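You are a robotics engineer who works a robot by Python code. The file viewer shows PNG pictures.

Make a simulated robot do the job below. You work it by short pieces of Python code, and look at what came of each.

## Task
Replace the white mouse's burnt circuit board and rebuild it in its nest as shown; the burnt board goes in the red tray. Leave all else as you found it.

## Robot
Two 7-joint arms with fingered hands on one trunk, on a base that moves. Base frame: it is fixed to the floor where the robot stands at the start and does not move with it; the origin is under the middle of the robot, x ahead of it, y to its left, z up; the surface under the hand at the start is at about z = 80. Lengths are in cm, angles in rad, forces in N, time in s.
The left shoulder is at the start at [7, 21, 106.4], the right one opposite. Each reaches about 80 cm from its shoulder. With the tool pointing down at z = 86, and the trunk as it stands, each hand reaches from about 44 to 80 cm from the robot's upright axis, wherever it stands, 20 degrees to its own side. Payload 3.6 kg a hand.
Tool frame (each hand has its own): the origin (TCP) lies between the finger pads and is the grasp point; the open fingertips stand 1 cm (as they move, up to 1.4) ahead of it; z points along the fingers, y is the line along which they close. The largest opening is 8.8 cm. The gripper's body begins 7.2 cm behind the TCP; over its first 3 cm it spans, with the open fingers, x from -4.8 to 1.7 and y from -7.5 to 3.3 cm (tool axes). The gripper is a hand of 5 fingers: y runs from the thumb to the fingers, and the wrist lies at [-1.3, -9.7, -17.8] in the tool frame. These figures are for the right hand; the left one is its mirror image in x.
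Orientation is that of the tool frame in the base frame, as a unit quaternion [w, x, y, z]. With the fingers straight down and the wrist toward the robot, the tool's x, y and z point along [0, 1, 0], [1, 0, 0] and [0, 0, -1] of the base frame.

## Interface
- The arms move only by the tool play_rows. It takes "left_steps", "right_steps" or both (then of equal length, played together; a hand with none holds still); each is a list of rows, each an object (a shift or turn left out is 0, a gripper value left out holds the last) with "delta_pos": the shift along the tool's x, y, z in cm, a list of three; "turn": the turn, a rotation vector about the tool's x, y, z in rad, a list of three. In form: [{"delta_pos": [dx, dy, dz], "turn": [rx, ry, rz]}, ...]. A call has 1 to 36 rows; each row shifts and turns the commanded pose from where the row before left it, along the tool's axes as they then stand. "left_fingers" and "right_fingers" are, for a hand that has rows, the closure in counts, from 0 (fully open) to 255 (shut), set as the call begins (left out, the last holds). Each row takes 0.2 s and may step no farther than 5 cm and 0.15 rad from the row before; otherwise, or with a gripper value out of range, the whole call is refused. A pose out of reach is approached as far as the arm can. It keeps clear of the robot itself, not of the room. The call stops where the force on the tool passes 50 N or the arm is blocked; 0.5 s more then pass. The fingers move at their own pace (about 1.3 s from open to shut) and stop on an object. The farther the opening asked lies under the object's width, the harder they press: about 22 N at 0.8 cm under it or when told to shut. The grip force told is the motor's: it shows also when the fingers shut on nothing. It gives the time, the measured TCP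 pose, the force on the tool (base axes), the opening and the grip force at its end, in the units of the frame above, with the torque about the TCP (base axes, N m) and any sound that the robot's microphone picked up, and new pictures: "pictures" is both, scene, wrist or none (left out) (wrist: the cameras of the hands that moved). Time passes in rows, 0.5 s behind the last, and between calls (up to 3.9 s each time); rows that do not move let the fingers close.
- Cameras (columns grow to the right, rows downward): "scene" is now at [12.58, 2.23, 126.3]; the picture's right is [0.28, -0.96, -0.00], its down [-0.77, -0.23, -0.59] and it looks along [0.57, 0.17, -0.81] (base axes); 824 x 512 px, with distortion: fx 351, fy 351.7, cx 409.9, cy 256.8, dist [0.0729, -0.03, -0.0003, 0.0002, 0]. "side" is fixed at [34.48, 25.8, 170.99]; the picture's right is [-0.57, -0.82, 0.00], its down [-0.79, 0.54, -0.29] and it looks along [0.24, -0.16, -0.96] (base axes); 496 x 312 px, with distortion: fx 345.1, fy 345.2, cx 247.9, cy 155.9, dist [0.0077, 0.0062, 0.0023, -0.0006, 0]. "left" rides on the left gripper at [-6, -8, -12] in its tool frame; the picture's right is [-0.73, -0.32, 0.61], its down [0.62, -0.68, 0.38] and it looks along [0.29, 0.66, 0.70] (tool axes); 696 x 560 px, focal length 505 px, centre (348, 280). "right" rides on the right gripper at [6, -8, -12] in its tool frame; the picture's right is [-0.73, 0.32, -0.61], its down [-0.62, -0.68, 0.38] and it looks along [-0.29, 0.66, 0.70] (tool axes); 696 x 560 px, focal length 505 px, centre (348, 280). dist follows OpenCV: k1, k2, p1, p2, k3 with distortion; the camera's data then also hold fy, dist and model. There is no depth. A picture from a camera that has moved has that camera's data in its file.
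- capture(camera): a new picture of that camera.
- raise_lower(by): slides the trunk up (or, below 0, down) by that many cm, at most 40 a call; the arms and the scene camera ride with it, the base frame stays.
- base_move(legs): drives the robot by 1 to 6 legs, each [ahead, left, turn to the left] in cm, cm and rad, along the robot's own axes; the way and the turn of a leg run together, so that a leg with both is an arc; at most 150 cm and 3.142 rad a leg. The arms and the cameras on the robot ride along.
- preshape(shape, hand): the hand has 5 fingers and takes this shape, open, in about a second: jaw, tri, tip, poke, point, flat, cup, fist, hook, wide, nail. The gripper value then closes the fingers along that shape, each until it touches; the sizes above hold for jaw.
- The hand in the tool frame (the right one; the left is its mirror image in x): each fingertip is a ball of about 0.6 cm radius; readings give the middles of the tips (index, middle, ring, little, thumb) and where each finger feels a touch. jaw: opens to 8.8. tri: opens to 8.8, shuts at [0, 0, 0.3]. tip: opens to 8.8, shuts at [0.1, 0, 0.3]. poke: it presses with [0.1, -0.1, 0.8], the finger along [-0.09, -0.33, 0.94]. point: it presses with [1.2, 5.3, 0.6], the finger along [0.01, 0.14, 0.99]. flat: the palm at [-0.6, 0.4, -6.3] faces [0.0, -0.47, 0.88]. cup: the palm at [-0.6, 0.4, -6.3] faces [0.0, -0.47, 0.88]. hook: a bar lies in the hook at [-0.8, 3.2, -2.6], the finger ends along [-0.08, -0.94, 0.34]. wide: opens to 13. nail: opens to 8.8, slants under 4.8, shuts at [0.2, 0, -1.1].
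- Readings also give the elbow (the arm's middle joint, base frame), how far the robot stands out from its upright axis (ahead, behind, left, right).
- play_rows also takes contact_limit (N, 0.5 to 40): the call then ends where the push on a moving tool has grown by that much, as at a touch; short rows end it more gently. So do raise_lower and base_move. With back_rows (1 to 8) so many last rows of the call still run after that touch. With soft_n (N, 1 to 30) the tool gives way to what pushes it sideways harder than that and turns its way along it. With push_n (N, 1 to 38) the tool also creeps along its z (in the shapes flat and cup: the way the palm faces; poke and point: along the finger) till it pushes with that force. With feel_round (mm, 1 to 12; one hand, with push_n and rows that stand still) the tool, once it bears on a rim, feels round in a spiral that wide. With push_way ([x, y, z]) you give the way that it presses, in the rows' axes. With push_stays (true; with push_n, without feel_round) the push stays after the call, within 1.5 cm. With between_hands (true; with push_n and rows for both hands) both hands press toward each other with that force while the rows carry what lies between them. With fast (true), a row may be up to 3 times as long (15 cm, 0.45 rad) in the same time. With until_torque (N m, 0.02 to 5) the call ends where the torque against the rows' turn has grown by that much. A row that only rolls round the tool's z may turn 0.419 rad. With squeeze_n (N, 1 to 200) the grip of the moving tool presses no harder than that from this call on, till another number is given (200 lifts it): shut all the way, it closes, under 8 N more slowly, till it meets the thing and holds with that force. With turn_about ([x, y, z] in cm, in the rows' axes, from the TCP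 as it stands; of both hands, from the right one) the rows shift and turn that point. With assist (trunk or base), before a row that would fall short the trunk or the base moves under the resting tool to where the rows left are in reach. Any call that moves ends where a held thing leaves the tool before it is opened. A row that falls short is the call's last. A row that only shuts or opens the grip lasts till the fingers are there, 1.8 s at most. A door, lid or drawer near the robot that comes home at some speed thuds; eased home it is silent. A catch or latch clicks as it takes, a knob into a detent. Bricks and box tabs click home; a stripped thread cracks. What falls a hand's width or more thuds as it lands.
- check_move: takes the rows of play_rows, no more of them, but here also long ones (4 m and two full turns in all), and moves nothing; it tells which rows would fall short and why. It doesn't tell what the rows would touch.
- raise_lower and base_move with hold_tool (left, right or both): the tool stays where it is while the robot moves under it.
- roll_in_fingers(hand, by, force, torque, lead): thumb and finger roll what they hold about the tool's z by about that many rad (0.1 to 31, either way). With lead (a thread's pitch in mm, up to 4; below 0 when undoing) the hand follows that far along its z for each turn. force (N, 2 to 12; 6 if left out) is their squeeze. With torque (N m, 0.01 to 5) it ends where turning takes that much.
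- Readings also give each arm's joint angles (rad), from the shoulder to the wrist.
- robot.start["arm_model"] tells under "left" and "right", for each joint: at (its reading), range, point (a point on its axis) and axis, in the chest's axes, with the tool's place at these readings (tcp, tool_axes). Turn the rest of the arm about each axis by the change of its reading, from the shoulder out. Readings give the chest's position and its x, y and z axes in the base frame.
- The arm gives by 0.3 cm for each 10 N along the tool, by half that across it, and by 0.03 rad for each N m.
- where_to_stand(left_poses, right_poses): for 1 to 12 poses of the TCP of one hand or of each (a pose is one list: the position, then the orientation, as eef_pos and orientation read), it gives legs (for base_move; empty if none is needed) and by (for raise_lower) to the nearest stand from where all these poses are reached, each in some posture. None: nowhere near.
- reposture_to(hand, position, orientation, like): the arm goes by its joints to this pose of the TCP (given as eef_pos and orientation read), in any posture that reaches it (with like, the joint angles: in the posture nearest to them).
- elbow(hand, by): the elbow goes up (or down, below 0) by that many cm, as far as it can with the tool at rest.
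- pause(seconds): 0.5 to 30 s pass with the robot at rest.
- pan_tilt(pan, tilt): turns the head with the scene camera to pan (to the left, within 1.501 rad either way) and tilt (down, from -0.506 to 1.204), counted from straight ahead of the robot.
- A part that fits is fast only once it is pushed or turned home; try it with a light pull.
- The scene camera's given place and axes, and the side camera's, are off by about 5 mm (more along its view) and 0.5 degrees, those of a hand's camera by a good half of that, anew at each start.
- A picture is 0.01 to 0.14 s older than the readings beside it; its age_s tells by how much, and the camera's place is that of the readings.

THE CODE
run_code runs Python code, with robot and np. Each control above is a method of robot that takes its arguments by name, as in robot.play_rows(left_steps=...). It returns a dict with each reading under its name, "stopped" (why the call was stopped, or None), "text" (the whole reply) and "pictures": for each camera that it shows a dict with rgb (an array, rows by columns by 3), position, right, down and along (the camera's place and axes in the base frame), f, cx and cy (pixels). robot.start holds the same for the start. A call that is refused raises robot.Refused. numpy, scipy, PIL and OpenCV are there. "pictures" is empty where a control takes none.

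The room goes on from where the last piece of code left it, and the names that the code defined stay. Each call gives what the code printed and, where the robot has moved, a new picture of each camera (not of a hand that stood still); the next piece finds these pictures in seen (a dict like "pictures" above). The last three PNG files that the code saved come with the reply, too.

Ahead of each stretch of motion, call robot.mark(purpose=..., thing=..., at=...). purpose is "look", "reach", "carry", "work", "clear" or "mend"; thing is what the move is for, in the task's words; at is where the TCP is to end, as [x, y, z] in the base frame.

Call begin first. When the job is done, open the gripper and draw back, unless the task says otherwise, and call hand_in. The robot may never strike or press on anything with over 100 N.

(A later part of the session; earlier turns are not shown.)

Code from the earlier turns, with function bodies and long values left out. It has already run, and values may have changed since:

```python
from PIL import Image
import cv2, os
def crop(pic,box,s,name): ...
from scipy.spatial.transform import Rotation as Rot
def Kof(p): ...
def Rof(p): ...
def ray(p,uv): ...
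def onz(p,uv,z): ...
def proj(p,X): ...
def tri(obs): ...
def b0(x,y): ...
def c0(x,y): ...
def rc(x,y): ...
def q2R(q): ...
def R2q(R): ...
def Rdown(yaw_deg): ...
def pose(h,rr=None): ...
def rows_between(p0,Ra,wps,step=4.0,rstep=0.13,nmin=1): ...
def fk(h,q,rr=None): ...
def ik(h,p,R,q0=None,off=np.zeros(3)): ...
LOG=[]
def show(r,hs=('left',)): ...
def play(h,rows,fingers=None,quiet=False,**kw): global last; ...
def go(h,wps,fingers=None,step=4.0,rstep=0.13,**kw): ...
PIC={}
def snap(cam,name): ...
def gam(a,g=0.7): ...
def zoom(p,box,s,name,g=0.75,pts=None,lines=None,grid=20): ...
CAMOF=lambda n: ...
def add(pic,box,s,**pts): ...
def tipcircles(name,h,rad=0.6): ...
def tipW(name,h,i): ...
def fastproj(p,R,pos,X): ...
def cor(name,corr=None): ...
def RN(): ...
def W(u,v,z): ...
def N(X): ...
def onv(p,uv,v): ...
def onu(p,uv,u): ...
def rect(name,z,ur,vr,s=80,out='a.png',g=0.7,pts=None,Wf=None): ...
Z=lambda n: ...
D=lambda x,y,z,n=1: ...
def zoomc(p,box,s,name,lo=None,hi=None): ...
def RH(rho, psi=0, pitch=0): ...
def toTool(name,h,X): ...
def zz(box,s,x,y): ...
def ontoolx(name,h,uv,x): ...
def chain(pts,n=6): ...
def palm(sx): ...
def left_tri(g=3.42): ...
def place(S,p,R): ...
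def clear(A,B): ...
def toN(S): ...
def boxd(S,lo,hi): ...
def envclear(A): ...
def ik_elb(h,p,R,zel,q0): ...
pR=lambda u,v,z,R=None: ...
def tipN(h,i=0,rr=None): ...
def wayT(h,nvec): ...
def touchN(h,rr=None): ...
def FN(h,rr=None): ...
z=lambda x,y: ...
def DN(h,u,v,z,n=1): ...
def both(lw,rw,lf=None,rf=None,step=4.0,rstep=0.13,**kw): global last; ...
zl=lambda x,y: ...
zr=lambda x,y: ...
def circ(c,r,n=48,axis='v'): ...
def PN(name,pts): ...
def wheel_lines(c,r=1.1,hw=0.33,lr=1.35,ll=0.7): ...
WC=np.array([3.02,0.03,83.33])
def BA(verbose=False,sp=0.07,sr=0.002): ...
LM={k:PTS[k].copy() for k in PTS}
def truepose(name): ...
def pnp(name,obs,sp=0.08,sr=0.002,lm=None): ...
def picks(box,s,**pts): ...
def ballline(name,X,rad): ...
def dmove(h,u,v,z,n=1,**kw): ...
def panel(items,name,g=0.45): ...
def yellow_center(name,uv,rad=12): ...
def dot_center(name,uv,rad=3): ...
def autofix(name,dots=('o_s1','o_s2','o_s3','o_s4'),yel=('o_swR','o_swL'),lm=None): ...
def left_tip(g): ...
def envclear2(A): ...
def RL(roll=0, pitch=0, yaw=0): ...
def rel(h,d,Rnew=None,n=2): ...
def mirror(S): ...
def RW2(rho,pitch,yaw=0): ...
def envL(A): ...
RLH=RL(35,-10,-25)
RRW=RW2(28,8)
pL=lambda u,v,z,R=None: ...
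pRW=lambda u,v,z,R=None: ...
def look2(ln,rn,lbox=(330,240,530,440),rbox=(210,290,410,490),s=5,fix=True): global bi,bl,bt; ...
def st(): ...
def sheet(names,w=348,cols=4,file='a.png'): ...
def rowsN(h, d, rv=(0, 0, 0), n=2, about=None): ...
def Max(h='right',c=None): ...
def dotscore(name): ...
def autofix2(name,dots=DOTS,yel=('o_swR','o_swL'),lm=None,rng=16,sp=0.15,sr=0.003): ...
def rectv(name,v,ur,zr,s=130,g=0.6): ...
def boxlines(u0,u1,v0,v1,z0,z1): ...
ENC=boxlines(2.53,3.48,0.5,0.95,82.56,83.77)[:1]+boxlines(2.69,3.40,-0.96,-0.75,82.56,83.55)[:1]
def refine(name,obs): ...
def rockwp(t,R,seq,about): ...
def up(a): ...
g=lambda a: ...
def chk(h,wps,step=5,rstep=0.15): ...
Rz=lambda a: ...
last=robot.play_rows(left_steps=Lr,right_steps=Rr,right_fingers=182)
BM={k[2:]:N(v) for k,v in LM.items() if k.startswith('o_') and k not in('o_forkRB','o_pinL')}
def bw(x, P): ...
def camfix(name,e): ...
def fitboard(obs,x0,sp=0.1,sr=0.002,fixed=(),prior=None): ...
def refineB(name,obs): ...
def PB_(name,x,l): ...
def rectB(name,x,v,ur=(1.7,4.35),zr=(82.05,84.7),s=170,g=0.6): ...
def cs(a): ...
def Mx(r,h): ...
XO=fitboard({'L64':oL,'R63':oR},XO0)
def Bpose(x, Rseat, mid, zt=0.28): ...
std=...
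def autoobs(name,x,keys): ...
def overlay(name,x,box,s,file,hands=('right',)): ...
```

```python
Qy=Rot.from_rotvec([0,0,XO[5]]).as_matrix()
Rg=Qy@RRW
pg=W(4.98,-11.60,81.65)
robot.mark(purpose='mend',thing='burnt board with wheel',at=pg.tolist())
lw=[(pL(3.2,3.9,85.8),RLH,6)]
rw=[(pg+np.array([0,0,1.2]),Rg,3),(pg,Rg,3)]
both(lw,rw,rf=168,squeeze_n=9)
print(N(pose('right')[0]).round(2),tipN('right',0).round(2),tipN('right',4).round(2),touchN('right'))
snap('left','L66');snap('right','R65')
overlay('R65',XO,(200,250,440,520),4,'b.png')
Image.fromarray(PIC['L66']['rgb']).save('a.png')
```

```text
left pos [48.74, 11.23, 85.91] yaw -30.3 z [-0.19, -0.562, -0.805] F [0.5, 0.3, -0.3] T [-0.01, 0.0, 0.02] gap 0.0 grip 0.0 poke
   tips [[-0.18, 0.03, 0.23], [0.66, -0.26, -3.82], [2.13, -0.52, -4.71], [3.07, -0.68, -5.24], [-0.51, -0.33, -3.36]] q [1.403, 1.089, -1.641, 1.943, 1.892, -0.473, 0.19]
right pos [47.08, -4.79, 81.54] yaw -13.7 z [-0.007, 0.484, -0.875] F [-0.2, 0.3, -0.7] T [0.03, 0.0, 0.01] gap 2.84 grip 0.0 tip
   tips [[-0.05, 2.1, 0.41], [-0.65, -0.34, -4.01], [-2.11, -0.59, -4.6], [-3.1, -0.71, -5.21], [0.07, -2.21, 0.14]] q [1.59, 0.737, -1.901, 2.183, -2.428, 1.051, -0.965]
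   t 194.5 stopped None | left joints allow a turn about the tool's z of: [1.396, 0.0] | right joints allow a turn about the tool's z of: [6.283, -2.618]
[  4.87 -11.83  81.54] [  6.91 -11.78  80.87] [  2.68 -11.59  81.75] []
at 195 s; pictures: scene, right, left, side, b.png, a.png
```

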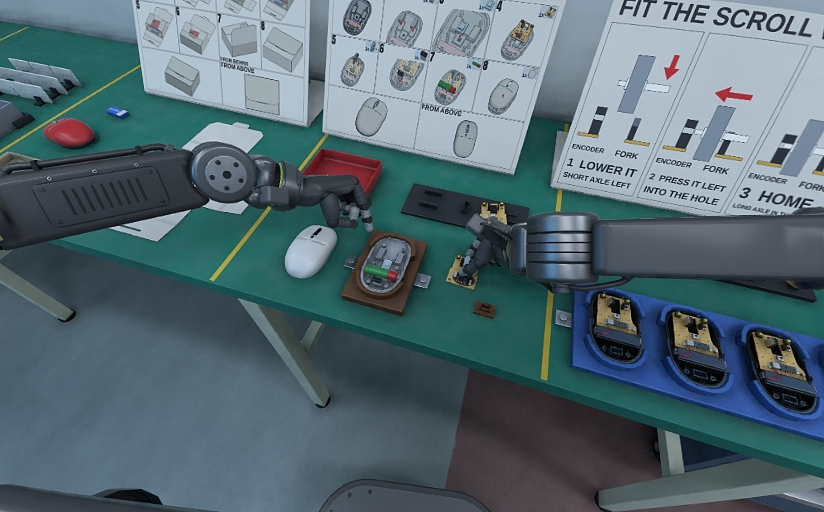

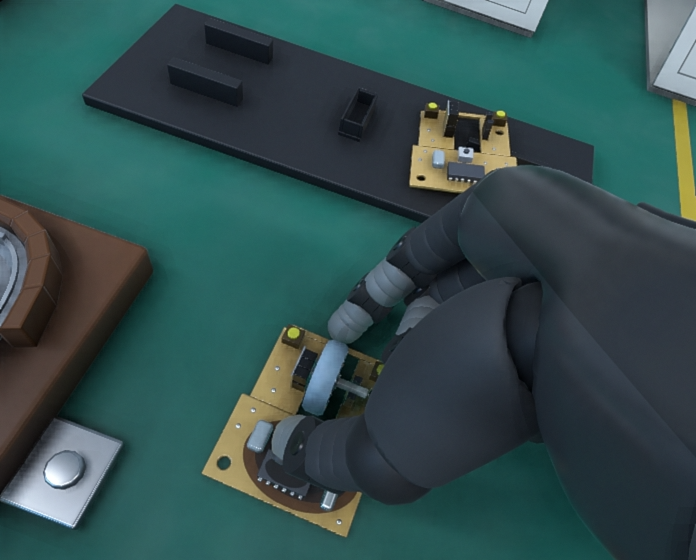

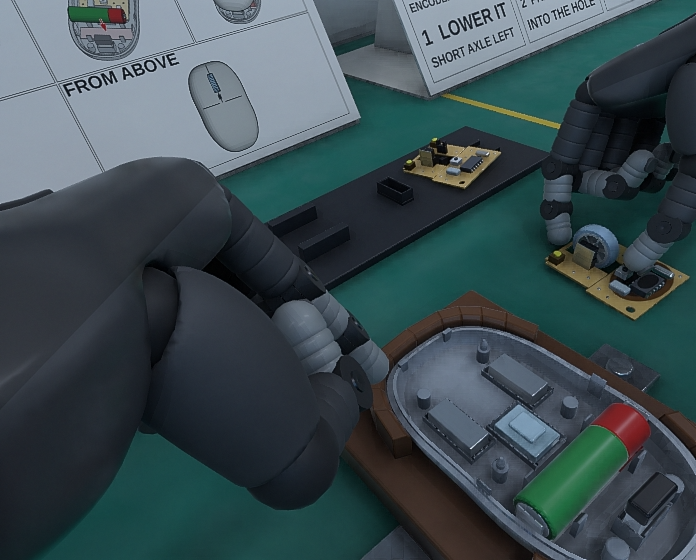

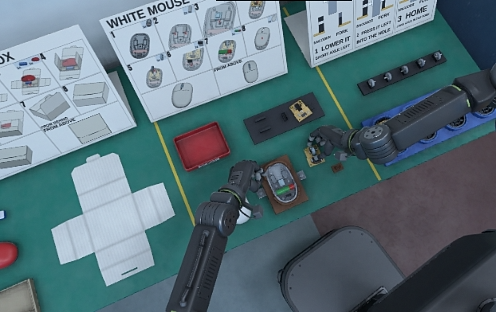

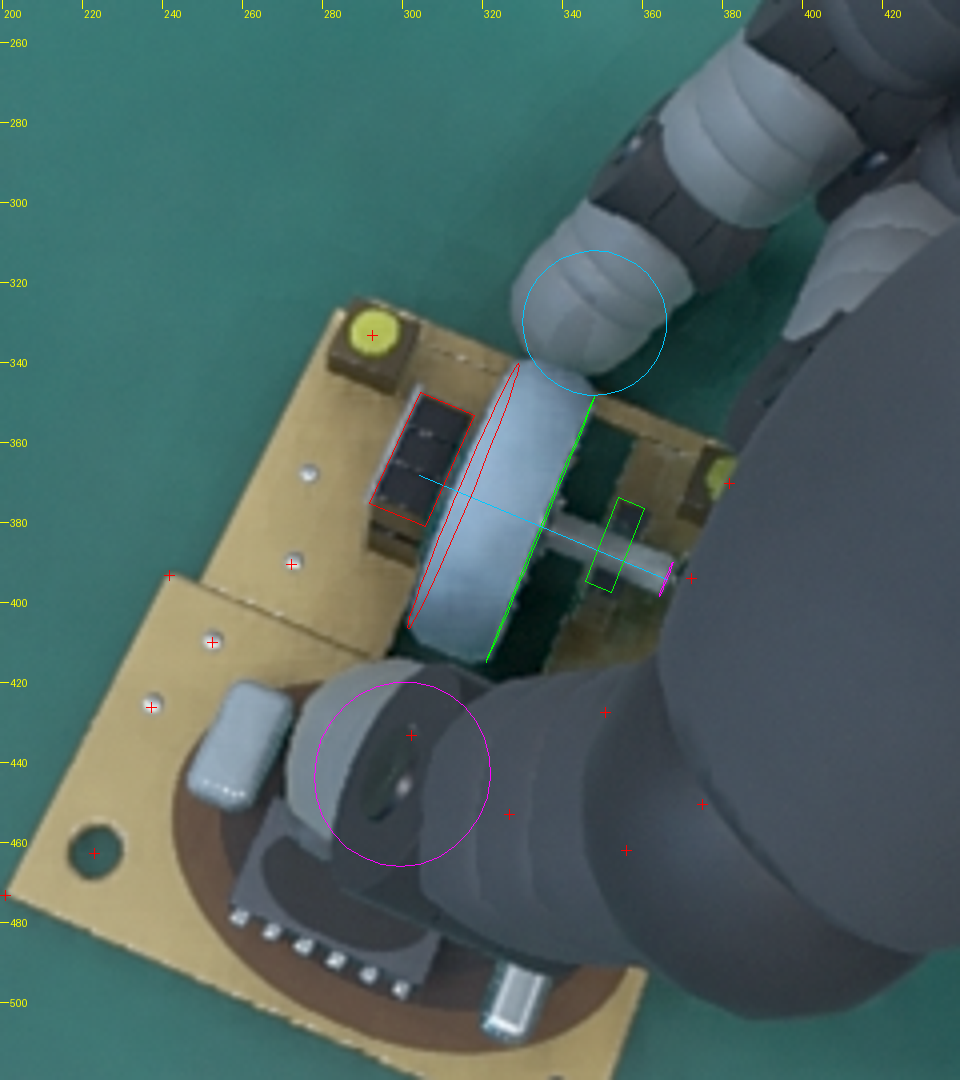

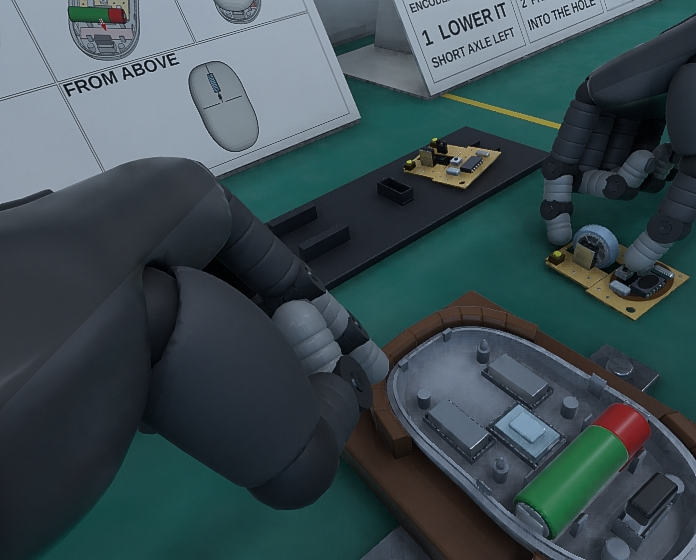

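```python
play('right',DN('right',0.12,0.08,0.06,1)+Z(3),255,squeeze_n=9)
print(N(pose('right')[0]).round(2),tipN('right',0).round(2),tipN('right',4).round(2),touchN('right'))
if 1.7<last['right_finger_gap']<2.4:
    t,R=pose('right');n0=N(t)
    Q=RN()@Rot.from_rotvec(XO[3:6]).as_matrix()@RN().T
    Rs=Q.T@R; ts=W(*WC)+Q.T@(t-bw(XO,WC))
    print('seated hand pose',N(ts).round(2))
    robot.mark(purpose='mend',thing='burnt board with wheel',at=(ts+[0,0,1.1]).tolist())
    go('right',[(t+[0,0,1.5],R,2),(W(4.6,-9.5,86.0),Rs,3),(W(3.15,-2.0,86.1),Rs,3),(ts+[0,0,1.9],Rs,2),(ts+[0,0,1.1],Rs,2)])
    print(N(pose('right')[0]).round(2),touchN('right'))
    snap('left','L67');snap('right','R66')
    X1=np.array([0,0,1.1,0,0,0.])
    overlay('L67',X1,(340,240,640,520),3.6,'a.png');overlay('R66',X1,(170,270,430,550),4,'b.png')
```

```text
right pos [47.27, -4.53, 81.64] yaw -13.7 z [-0.007, 0.484, -0.875] F [-0.6, 0.8, 0.9] T [0.01, -0.01, 0.03] gap 1.76 grip 9.5 tip
   tips [[0.01, 1.29, 0.21], [-0.71, -0.4, -4.51], [-2.06, -0.64, -5.06], [-3.03, -0.72, -5.52], [0.04, -1.68, 0.24]] q [1.592, 0.733, -1.899, 2.178, -2.424, 1.049, -0.969]
   t 195.9 stopped None | left_mean force: [-0.04, -0.04, 0.15] | right_mean force: [0.21, -0.31, -0.09] | right_touch: [[0.05, 0.99, 0.49], -, -, -, [0.0, -1.4, 0.31]] | right joints allow a turn about the tool's z of: [6.283, -2.618]
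[  5.01 -11.54  81.64] [  6.27 -11.49  81.28] [  3.33 -11.31  81.68] [(0, [5.95, -11.31, 81.1], [-0.32, 0.18, -0.19]), (4, [3.6, -11.32, 81.56], [0.27, -0.02, -0.12])]
seated hand pose [ 3.12  0.11 83.77]
right pos [47.6, 7.07, 84.92] yaw -11.1 z [-0.081, 0.491, -0.867] F [-0.2, 0.0, -0.3] T [-0.01, -0.02, 0.02] gap 1.76 grip 9.8 tip
   tips [[0.01, 1.29, 0.21], [-0.67, -0.16, -4.92], [-2.13, -0.38, -5.5], [-3.18, -0.49, -5.88], [0.04, -1.68, 0.24]] q [1.655, 0.365, -1.806, 1.96, -2.196, 1.114, -0.942]
   t 198.7 stopped None | right_touch: [[-0.02, 1.03, 0.39], -, -, -, [-0.03, -1.32, 0.24]] | right joints allow a turn about the tool's z of: [1.92, -2.967]
[ 3.14 -0.08 84.92] [(0, [4.08, 0.08, 84.37], [-0.29, 0.06, -0.12]), (4, [1.8, 0.01, 84.96], [0.35, -0.06, -0.1])]
at 199 s; pictures: scene, right, side, a.png, b.png
```

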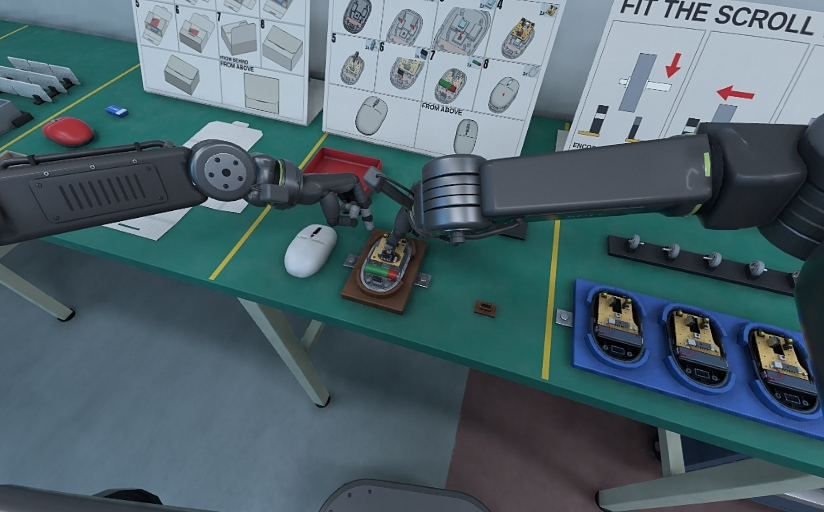

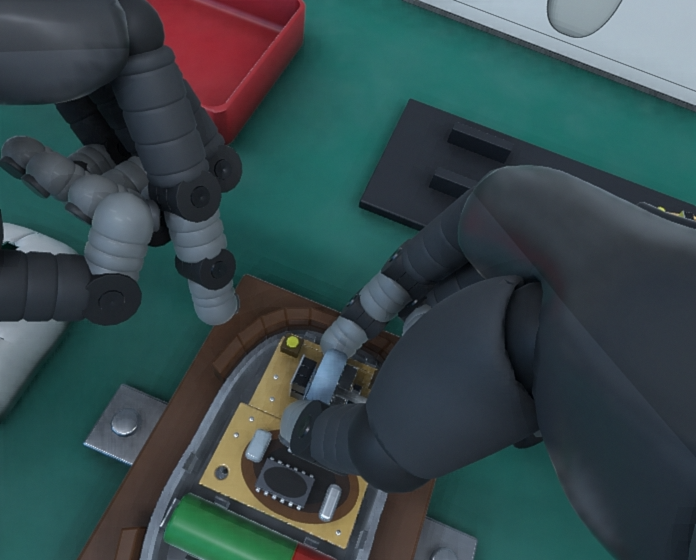

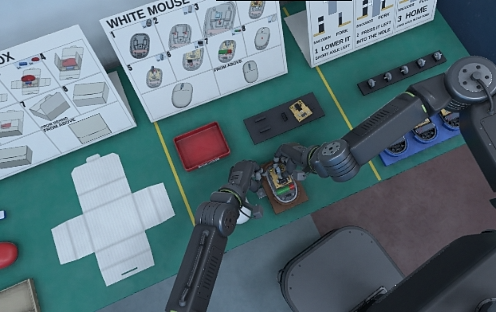

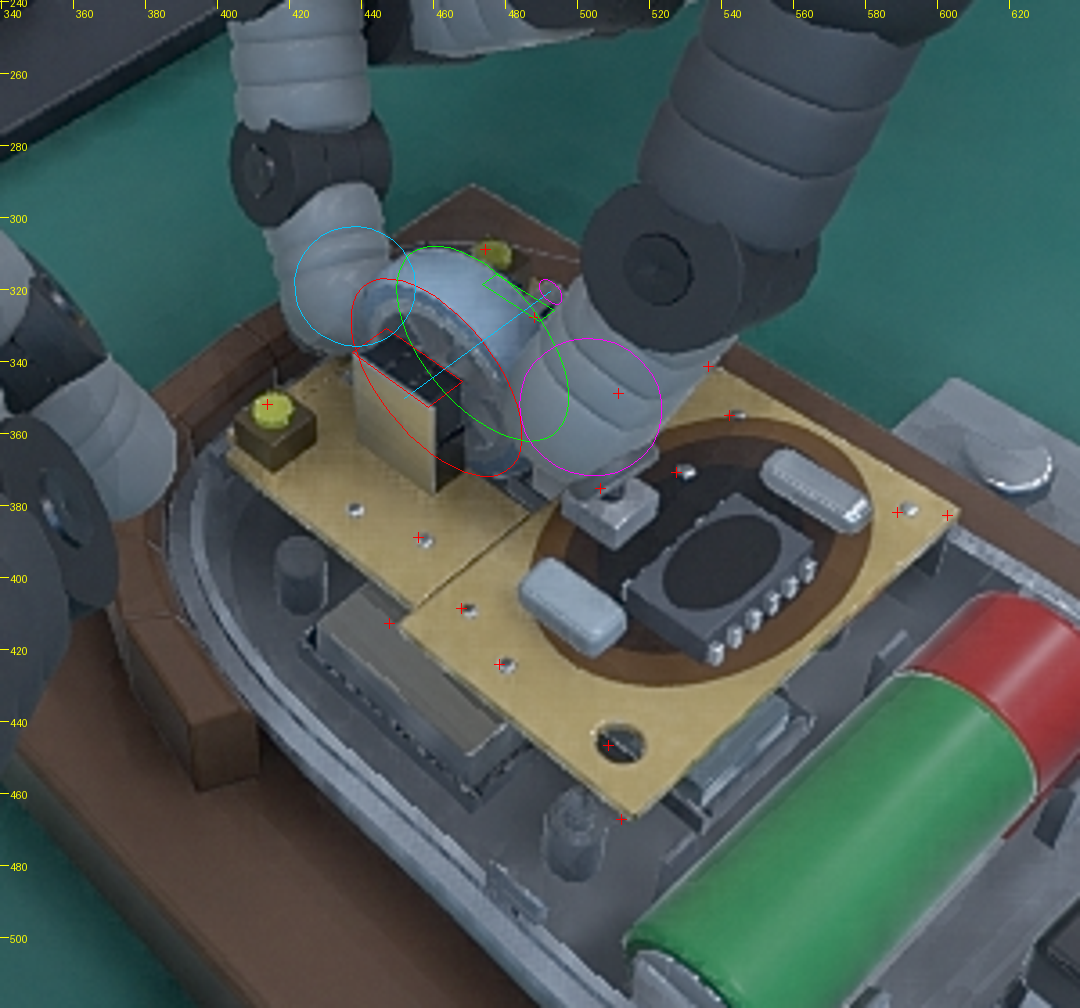

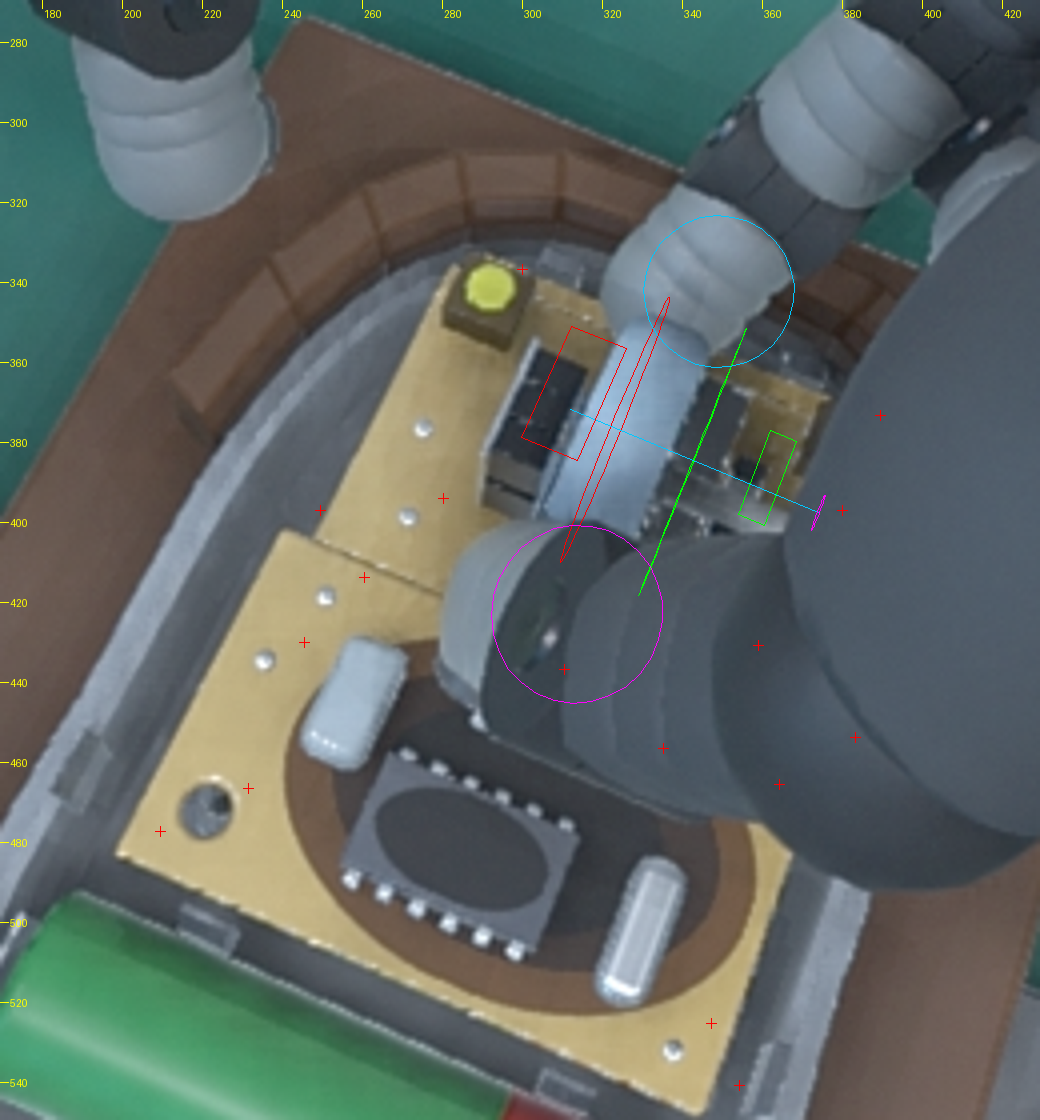

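```python
from PIL import ImageDraw
def lmview(name,box,s,file):
    p=cor(name);ks=[k for k in LM if not k.startswith('o_') or k=='o_pinL']
    uv=proj(p,[LM[k] for k in ks]);zoom(PIC[name],box,s,file,pts=uv)
    im=Image.open(file);d=ImageDraw.Draw(im)
    for k,x in zip(ks,uv): d.text(((x[0]-box[0])*s+6,(x[1]-box[1])*s+4),k,fill=(255,255,255))
    im.save(file)
    return {k:x.round(1).tolist() for k,x in zip(ks,uv) if box[0]<x[0]<box[2] and box[1]<x[1]<box[3]}
print(lmview('L67',(330,110,696,560),3,'a.png'))
print(lmview('R66',(60,80,520,560),2.8,'b.png'))
print({k:N(LM[k]).round(2).tolist() for k in LM})
```

```text
{'nFR': [473.4, 291.3], 'tRn': [662.9, 376.2], 'tRf': [608.5, 345.0], 'bR': [623.3, 367.1], 'dpi': [506.5, 357.1], 'mFR': [467.3, 127.2], 'mNR': [552.9, 155.8], 'bossR': [677.2, 486.2], 'wRRo': [682.5, 414.4], 'o_pinL': [505.7, 466.2]}
{'nFR': [472.6, 365.3], 'nFL': [251.4, 275.5], 'tLn': [89.1, 446.8], 'tLf': [127.3, 386.4], 'bL': [131.3, 424.0], 'tRf': [485.7, 539.8], 'dpi': [313.6, 428.2], 'mFL': [412.9, 99.3], 'mNL': [367.3, 203.3], 'o_pinL': [233.9, 472.4]}
{'nNR': [-6.69, -4.75, 81.42], 'nFR': [6.77, -4.7, 81.42], 'nFL': [6.76, 4.72, 81.42], 'tLn': [-1.14, 6.98, 80.39], 'tLf': [1.17, 6.99, 80.39], 'bL': [0.02, 6.01, 80.72], 'tRn': [-1.11, -6.91, 80.38], 'tRf': [1.2, -6.94, 80.39], 'bR': [0.04, -5.96, 80.72], 'dpi': [1.36, 0.02, 84.89], 'nNL': [-6.71, 4.72, 81.42], 'mFL': [20.97, 1.96, 80.51], 'mNL': [13.04, 1.81, 80.51], 'mFR': [20.97, -19.96, 80.51], 'mNR': [13.12, -19.83, 80.51], 'blFL': [6.96, -28.1, 80.97], 'blbolt': [0.11, -26.73, 80.62], 'bltf': [1.18, -25.78, 80.29], 'bltn': [-1.09, -25.85, 80.21], 'wsNL': [13.95, -32.84, 80.75], 'brFL': [-1.05, -14.49, 80.37], 'brNL': [-2.93, -14.46, 80.38], 'brNR': [-2.87, -17.41, 80.42], 'brFR': [-0.96,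 -17.44, 80.37], 'o_swR': [4.04, -1.54, 83.07], 'o_dpi': [1.29, 0.02, 82.96], 'o_s1': [2.1, -1.29, 82.61], 'o_s2': [1.11, -0.88, 82.61], 'o_stR': [1.75, -2.22, 82.56], 'o_forkRB': [2.66, -1.0, 82.61], 'o_RR': [-0.77, -2.22, 82.55], 'o_RL': [-0.77, 2.25, 82.55], 'o_s3': [-0.49, -1.88, 82.61], 'o_s4': [1.2, -1.79, 82.62], 'o_stL': [1.76, 2.24, 82.54], 'bossR': [-3.86, -1.35, 82.49], 'wRRo': [-2.81, -3.65, 82.7], 'o_swL': [4.03, 1.56, 83.08], 'o_l1': [2.2, 1.41, 82.61], 'o_l2': [1.41, 1.7, 82.61], 'o_l3': [0.8, 1.9, 82.61], 'o_pinL': [-0.28, 1.81, 82.57]}
at 199 s; pictures: a.png, b.png
```

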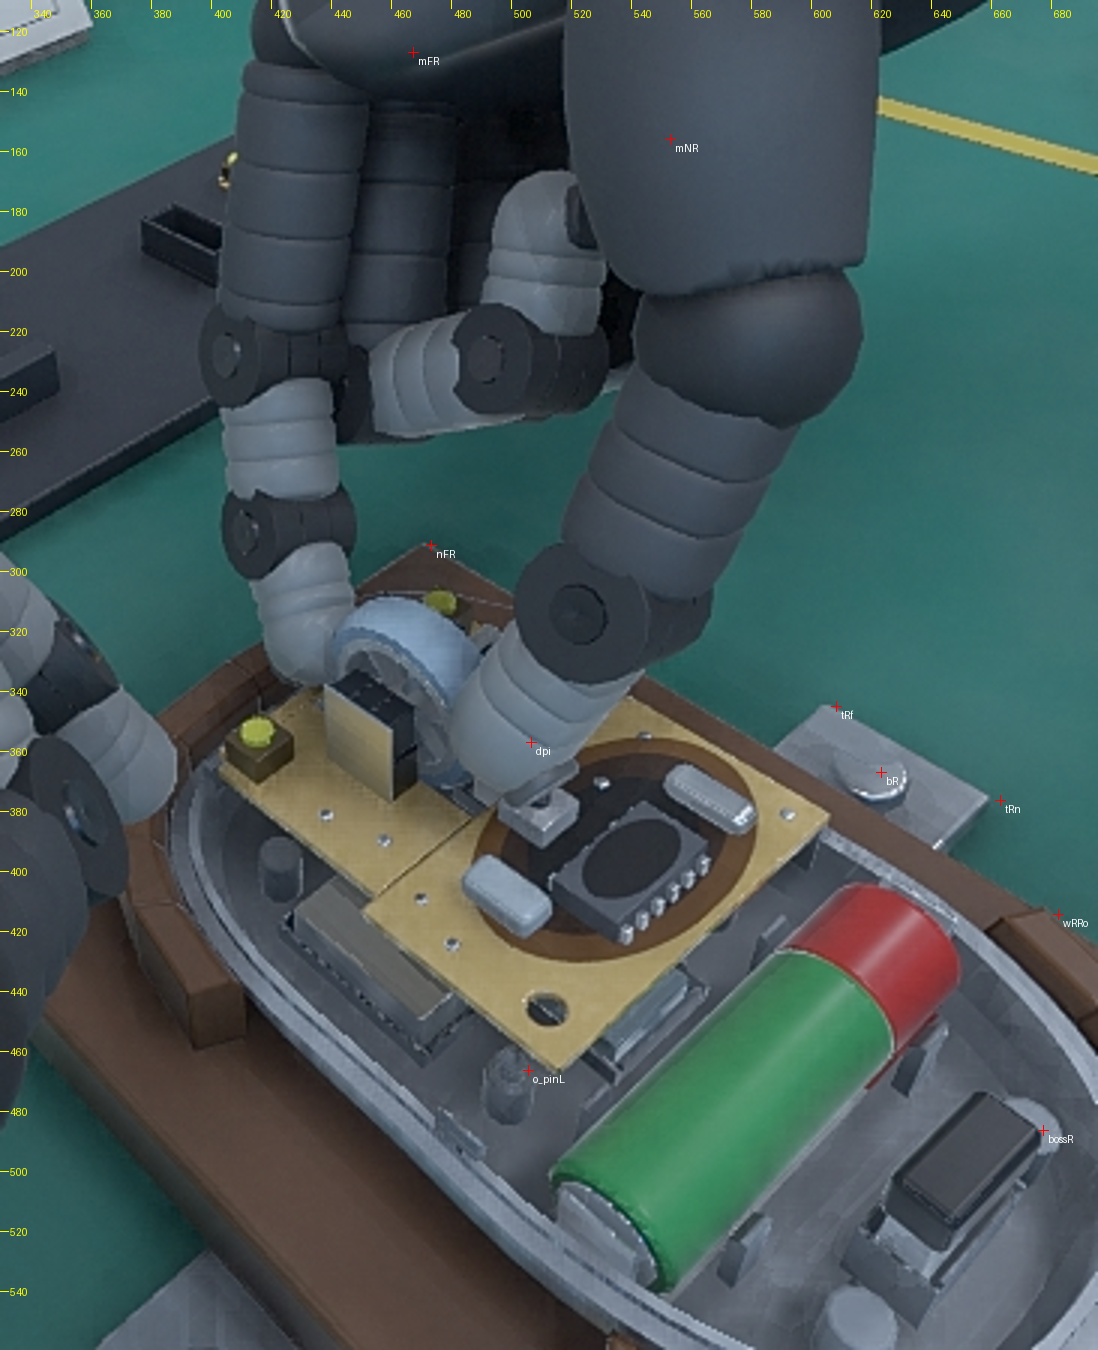

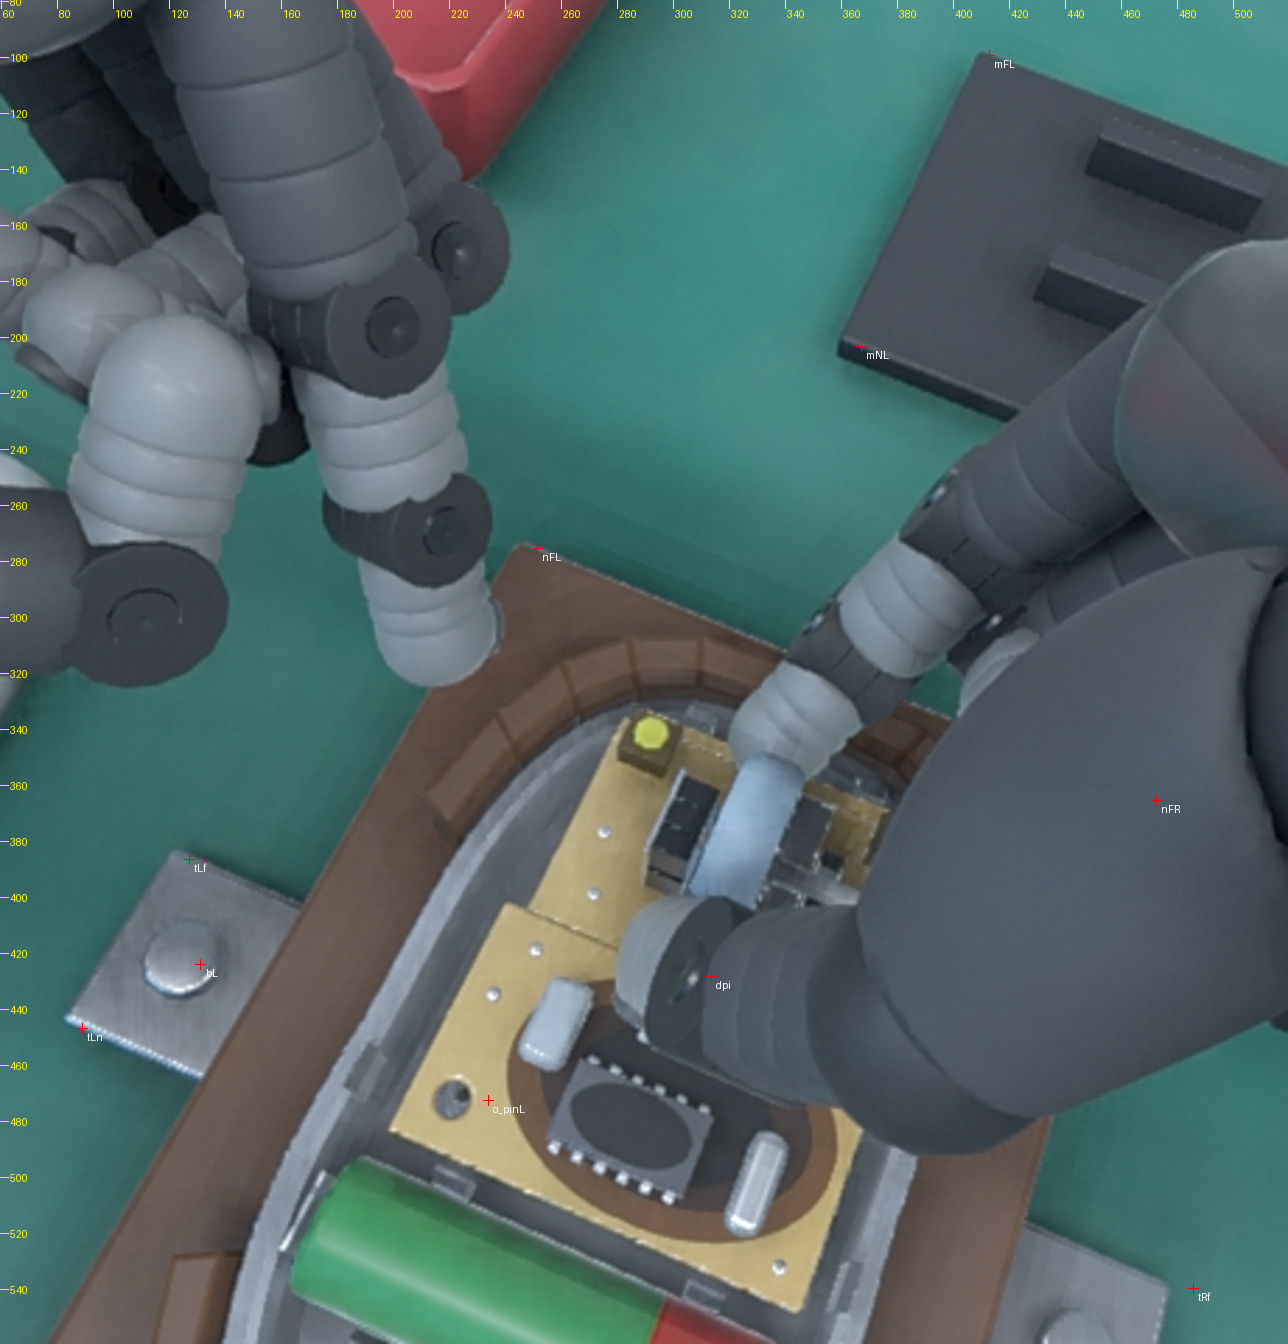

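```python
at=lambda d:{'@'+k:v for k,v in d.items()}
oL=refineB('L67',picks((340,240),3.6,swL=(272,407),l1=(425,540),l2=(469,610),l3=(507,665),hL=(620,743),RL=(634,816),RR=(962,512),s3=(908,510),s4=(737,415),s2=(687,471),stL=(400,627)))
oL.update(at(picks((330,110),3,nFR=(424,544),tRf=(826,704),tRn=(991,795),wRRo=(1045,908),o_pinL=(509,1066))))
oR=refineB('R66',picks((170,270),4,swL=(490,287),l1=(408,516),l2=(326,596),l3=(264,660),hL=(206,810),RL=(117,852),RR=(703,1117),s3=(674,1049),stL=(283,530)))
oR.update(at(picks((60,80),2.8,nFL=(518,541),tLf=(174,850),tLn=(65,1018),mFL=(980,51),mNL=(840,338),tRf=(1169,1286))))
X2=fitboard({'L67':oL,'R66':oR},X1,sp=0.15,sr=0.004)
for k in('hL','hR'): print(k,(N(bw(X2,BM[k]))-BM[k]).round(2))
print('true right',N(truepose('R66')[0]).round(2),'true left',N(truepose('L67')[0]).round(2),N(pose('left')[0]).round(2))
```

```text
L67 [ 0.26  0.05 -0.06] {'swL': [0.1, 0.1], 'l1': [0.2, -0.2], 'l2': [-0.3, -0.8], 'l3': [0.4, -0.6], 'hL': [-0.1, 0.3], 'RL': [0.0, 0.4], 'RR': [0.2, -0.1], 's3': [0.1, -0.2], 's4': [0.1, 0.6], 's2': [-0.3, 0.0], 'stL': [-0.7, -0.0], '@nFR': [-0.5, -0.1], '@tRf': [0.4, -0.3], '@tRn': [-0.3, 0.2], '@wRRo': [-0.3, 0.4], '@o_pinL': [1.2, -0.0]}
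R66 [ 0.26  0.02 -0.02] {'swL': [0.1, 0.2], 'l1': [-0.1, 0.1], 'l2': [0.4, -0.2], 'l3': [0.4, 0.1], 'hL': [-0.1, 0.2], 'RL': [-0.5, 0.4], 'RR': [-0.4, -0.5], 's3': [0.0, -0.5], 'stL': [0.0, -0.0], '@nFL': [1.0, 0.2], '@tLf': [-0.9, 0.0], '@tLn': [-0.7, 0.0], '@mFL': [-0.0, -0.2], '@mNL': [3.1, 1.2], '@tRf': [0.3, -1.3]}
shift [-0.25 -0.09  1.14] rot deg [ 0.4  2.1 -0. ] sd [0.01 0.02 0.03] [0.4 0.4 0.1]
hL [-0.25 -0.09  1.23]
hR [-0.25 -0.09  1.08]
true right [ 3.12 -0.18 84.86] true left [ 3.35  4.07 85.7 ] [ 3.5   4.18 85.97]
at 199 s; pictures: none, as the robot has not moved
```

```python
def track(name,ref,obs,win=6,rad=9,x_old=None,x_new=None):
    # template matching of picked points from picture ref into picture name
    g0=cv2.cvtColor(PIC[ref]['rgb'],cv2.COLOR_RGB2GRAY).astype(np.float32);g1=cv2.cvtColor(PIC[name]['rgb'],cv2.COLOR_RGB2GRAY).astype(np.float32)
    out={}
    for k,uv in obs.items():
        if k.startswith('@'): X0=X1_=LM[k[1:]]
        else: X0=bw(x_old,BM[k]);X1_=bw(x_new,BM[k])
        guess=np.array(uv)+proj(cor(name),[X1_])[0]-proj(cor(ref),[X0])[0]
        if not(win+rad<guess[0]<g1.shape[1]-win-rad and win+rad<guess[1]<g1.shape[0]-win-rad): continue
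        T=cv2.getRectSubPix(g0,(2*win+1,2*win+1),(float(uv[0]),float(uv[1])))
        S=cv2.getRectSubPix(g1,(2*(win+rad)+1,2*(win+rad)+1),(float(guess[0]),float(guess[1])))
        T4=cv2.resize(T,None,fx=4,fy=4,interpolation=cv2.INTER_CUBIC);S4=cv2.resize(S,None,fx=4,fy=4,interpolation=cv2.INTER_CUBIC)
        m=cv2.matchTemplate(S4,T4,cv2.TM_CCOEFF_NORMED);_,sc,_,loc=cv2.minMaxLoc(m)
        if sc>0.85: out[k]=guess+np.array(loc)/4-rad
    return out
play('right',rowsN('right',(0.25,0.09,-0.55),(0,-2,0),2,about=(1.55,-0.1,83.7)))
snap('left','L68');snap('right','R67')
Xg=np.array([0,0,0.6,0,0,0.])
oL2=track('L68','L67',oL,x_old=X2,x_new=Xg,rad=12);oR2=track('R67','R66',oR,x_old=X2,x_new=Xg,rad=12)
X3=fitboard({'L68':oL2,'R67':oR2},Xg,sp=0.15,sr=0.004)
for k in('hL','hR'): print(k,(N(bw(X3,BM[k]))-BM[k]).round(2))
overlay('L68',X3,(340,240,640,520),3.6,'a.png');overlay('R67',X3,(170,270,430,550),4,'b.png')
```

```text
right pos [47.74, 7.27, 84.4] yaw -10.9 z [-0.051, 0.485, -0.873] F [0.7, -0.7, 0.1] T [-0.01, 0.0, -0.04] gap 1.76 grip 9.2 tip
   tips [[0.01, 1.29, 0.21], [-0.67, -0.16, -4.92], [-2.13, -0.38, -5.5], [-3.18, -0.49, -5.88], [0.04, -1.68, 0.24]] q [1.644, 0.36, -1.82, 1.967, -2.253, 1.119, -0.922]
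   t 199.7 stopped None | right_touch: [[-0.06, 0.99, 0.33], -, -, -, [0.03, -1.25, 0.35]] | right joints allow a turn about the tool's z of: [2.094, -2.967]
L68 [ 0.2   0.06 -0.12] {'swL': [0.5, 0.4], 'l2': [-0.3, -0.8], 'hL': [-0.1, 0.1], 'RL': [0.7, 0.6], 'RR': [0.2, 0.1], 's3': [-0.3, -0.1], 's4': [0.4, 0.2], 's2': [-0.1, -0.2], 'stL': [-0.3, -0.6], '@nFR': [-0.2, -0.2], '@tRf': [0.3, -0.2], '@tRn': [-0.9, 0.3]}
R67 [0.04 0.07 0.04] {'swL': [-0.1, 0.4], 'l1': [-0.2, -0.0], 'l2': [0.3, -0.2], 'l3': [0.3, 0.1], 'RL': [-0.6, 0.2], 's3': [0.0, -1.0], 'stL': [0.1, -0.3], '@tLf': [-0.1, 0.0], '@tLn': [-0.1, 0.1], '@mFL': [-0.1, -0.3], '@mNL': [3.2, 1.4]}
shift [-0.   -0.05  0.56] rot deg [0.4 0.5 0.1] sd [0.02 0.02 0.03] [0.5 0.5 0.2]
hL [-0.01 -0.06  0.59]
hR [-0.   -0.05  0.54]
at 200 s; pictures: scene, right, side, a.png, b.png
```

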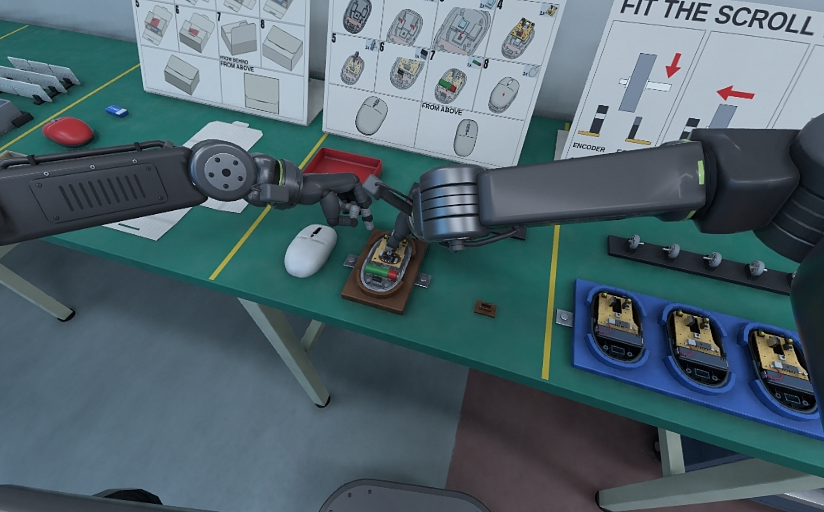

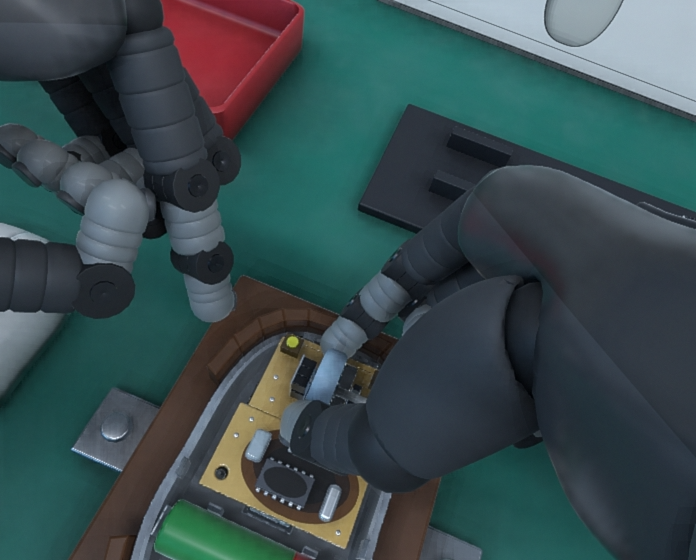

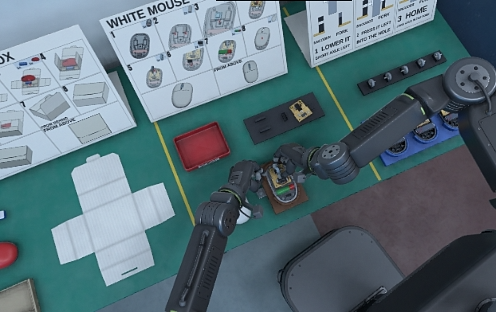

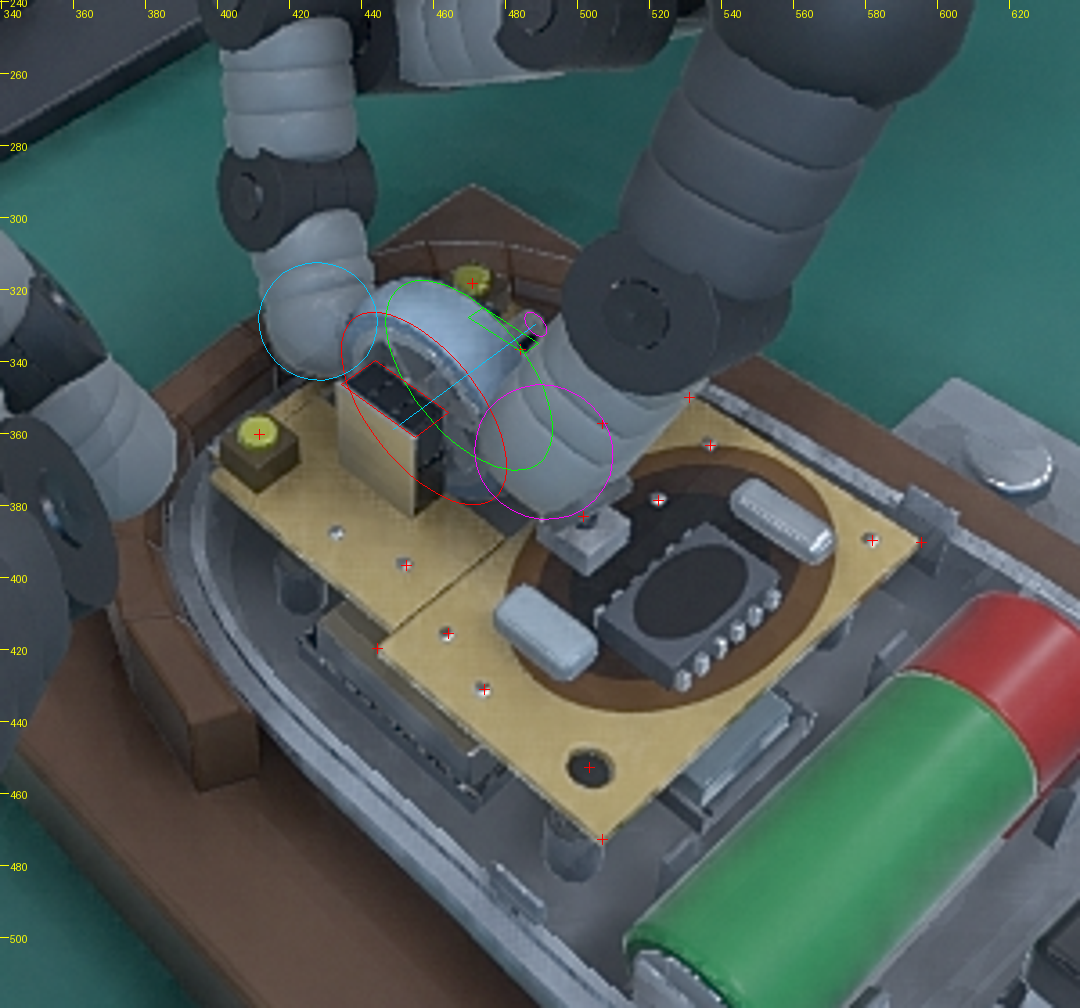

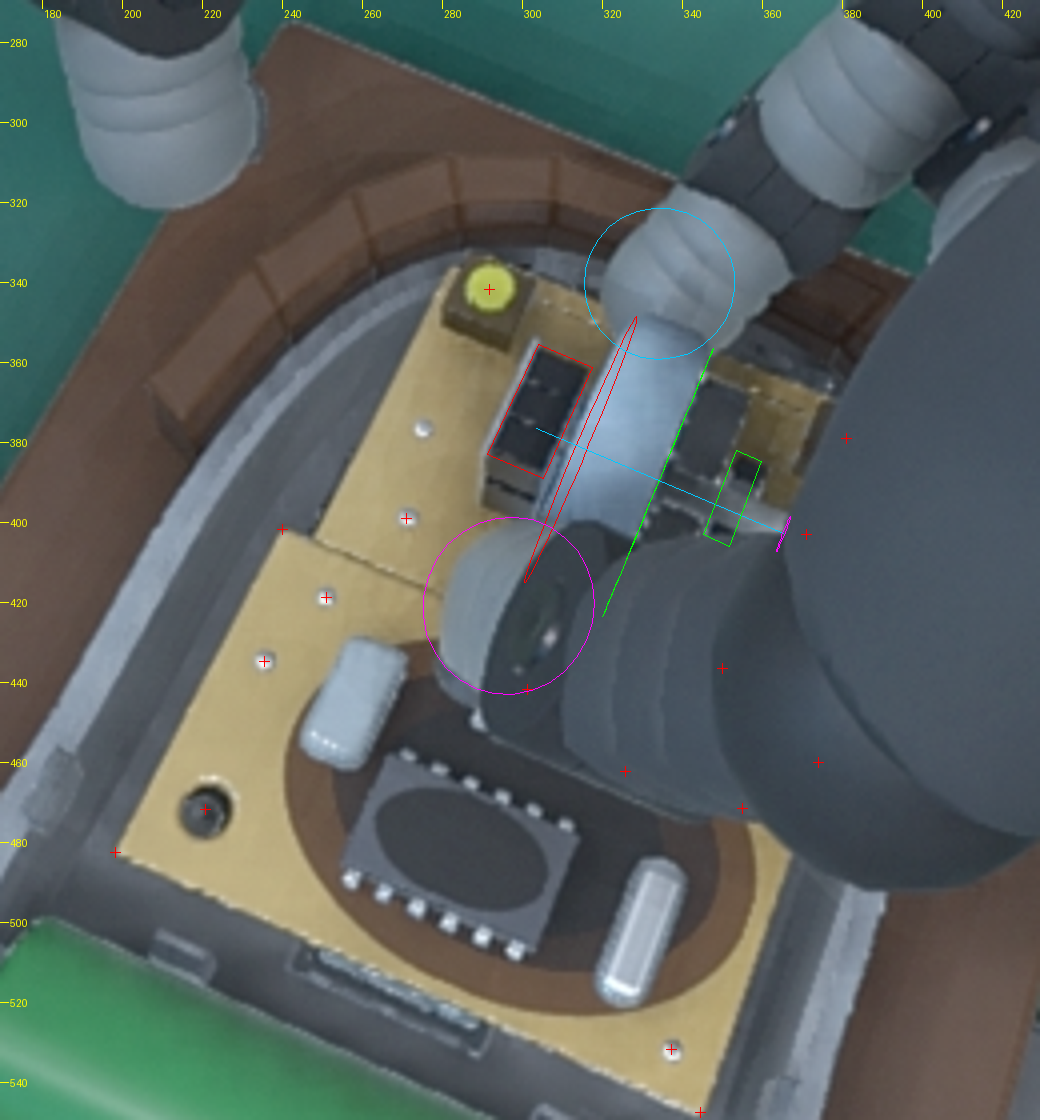

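```python
play('right',DN('right',0,0.04,-0.66,3)+Z(2),contact_limit=3)
print(FN('right').round(1),N(pose('right')[0]).round(2))
robot.mark(purpose='mend',thing='burnt board (hold it down on its pins)',at=pL(3.25,1.7,83.2).tolist())
go('left',[(pL(3.25,2.0,84.6),RLH,2),(pL(3.25,1.75,83.7),RLH,2)])
snap('left','L69');snap('right','R68')
Z6=np.zeros(6)
oR3=track('R68','R67',oR2,x_old=X3,x_new=Z6,rad=12)
X4=fitboard({'R68':oR3},Z6,sp=0.15,sr=0.004)
print(tipN('left').round(2))
overlay('L69',Z6,(300,240,600,520),3.6,'a.png',('right','left'));overlay('R68',Z6,(170,270,430,550),4,'b.png',('right','left'))
```

```text
right pos [47.84, 7.25, 83.69] yaw -10.9 z [-0.051, 0.485, -0.873] F [0.2, 0.6, 1.5] T [0.01, 0.01, 0.01] gap 1.75 grip 8.8 tip
   tips [[0.01, 1.29, 0.21], [-0.67, -0.16, -4.92], [-2.13, -0.38, -5.5], [-3.18, -0.49, -5.88], [0.04, -1.68, 0.24]] q [1.632, 0.356, -1.827, 1.958, -2.269, 1.114, -0.916]
   t 201.3 stopped None | left_mean force: [-0.3, 0.02, -0.23] | right_mean force: [-0.18, 0.22, 0.67] | right_touch: [[0.02, 0.97, 0.48], -, -, -, [-0.02, -1.29, 0.37]] | right joints allow a turn about the tool's z of: [2.094, -2.967]
[-0.2  0.2  0.7] [ 3.34  0.14 83.69]
left pos [48.25, 9.08, 83.58] yaw -30.5 z [-0.191, -0.558, -0.808] F [-0.9, 1.1, -0.2] T [-0.02, 0.01, 0.0] gap 0.0 grip 0.1 poke
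   tips [[-0.18, 0.03, 0.23], [0.66, -0.26, -3.82], [2.13, -0.52, -4.71], [3.07, -0.68, -5.24], [-0.51, -0.33, -3.36]] q [1.438, 1.028, -1.745, 1.95, 1.782, -0.386, 0.304]
   t 203.5 stopped None | right_touch: [[-0.06, 1.06, 0.57], -, -, -, [0.04, -1.24, 0.36]] | left joints allow a turn about the tool's z of: [0.0, 0.0]
R68 [0.06 0.23 0.05] {'l1': [-0.3, 0.1], 'l2': [0.3, 0.1], 'l3': [0.3, 0.2], 'RL': [-1.2, 0.1], 's3': [-0.0, -0.2], 'stL': [0.2, -0.4], '@tLf': [0.0, 0.5], '@tLn': [-0.1, -0.9], '@mFL': [-0.5, -0.3], '@mNL': [3.3, 0.8]}
shift [-0.03 -0.   -0.01] rot deg [ 1.6  2.8 -0.1] sd [0.03 0.04 0.14] [4.1 1.5 0.5]
[ 3.35  1.74 83.5 ]
at 203 s; pictures: scene, right, left, side, a.png, b.png
```

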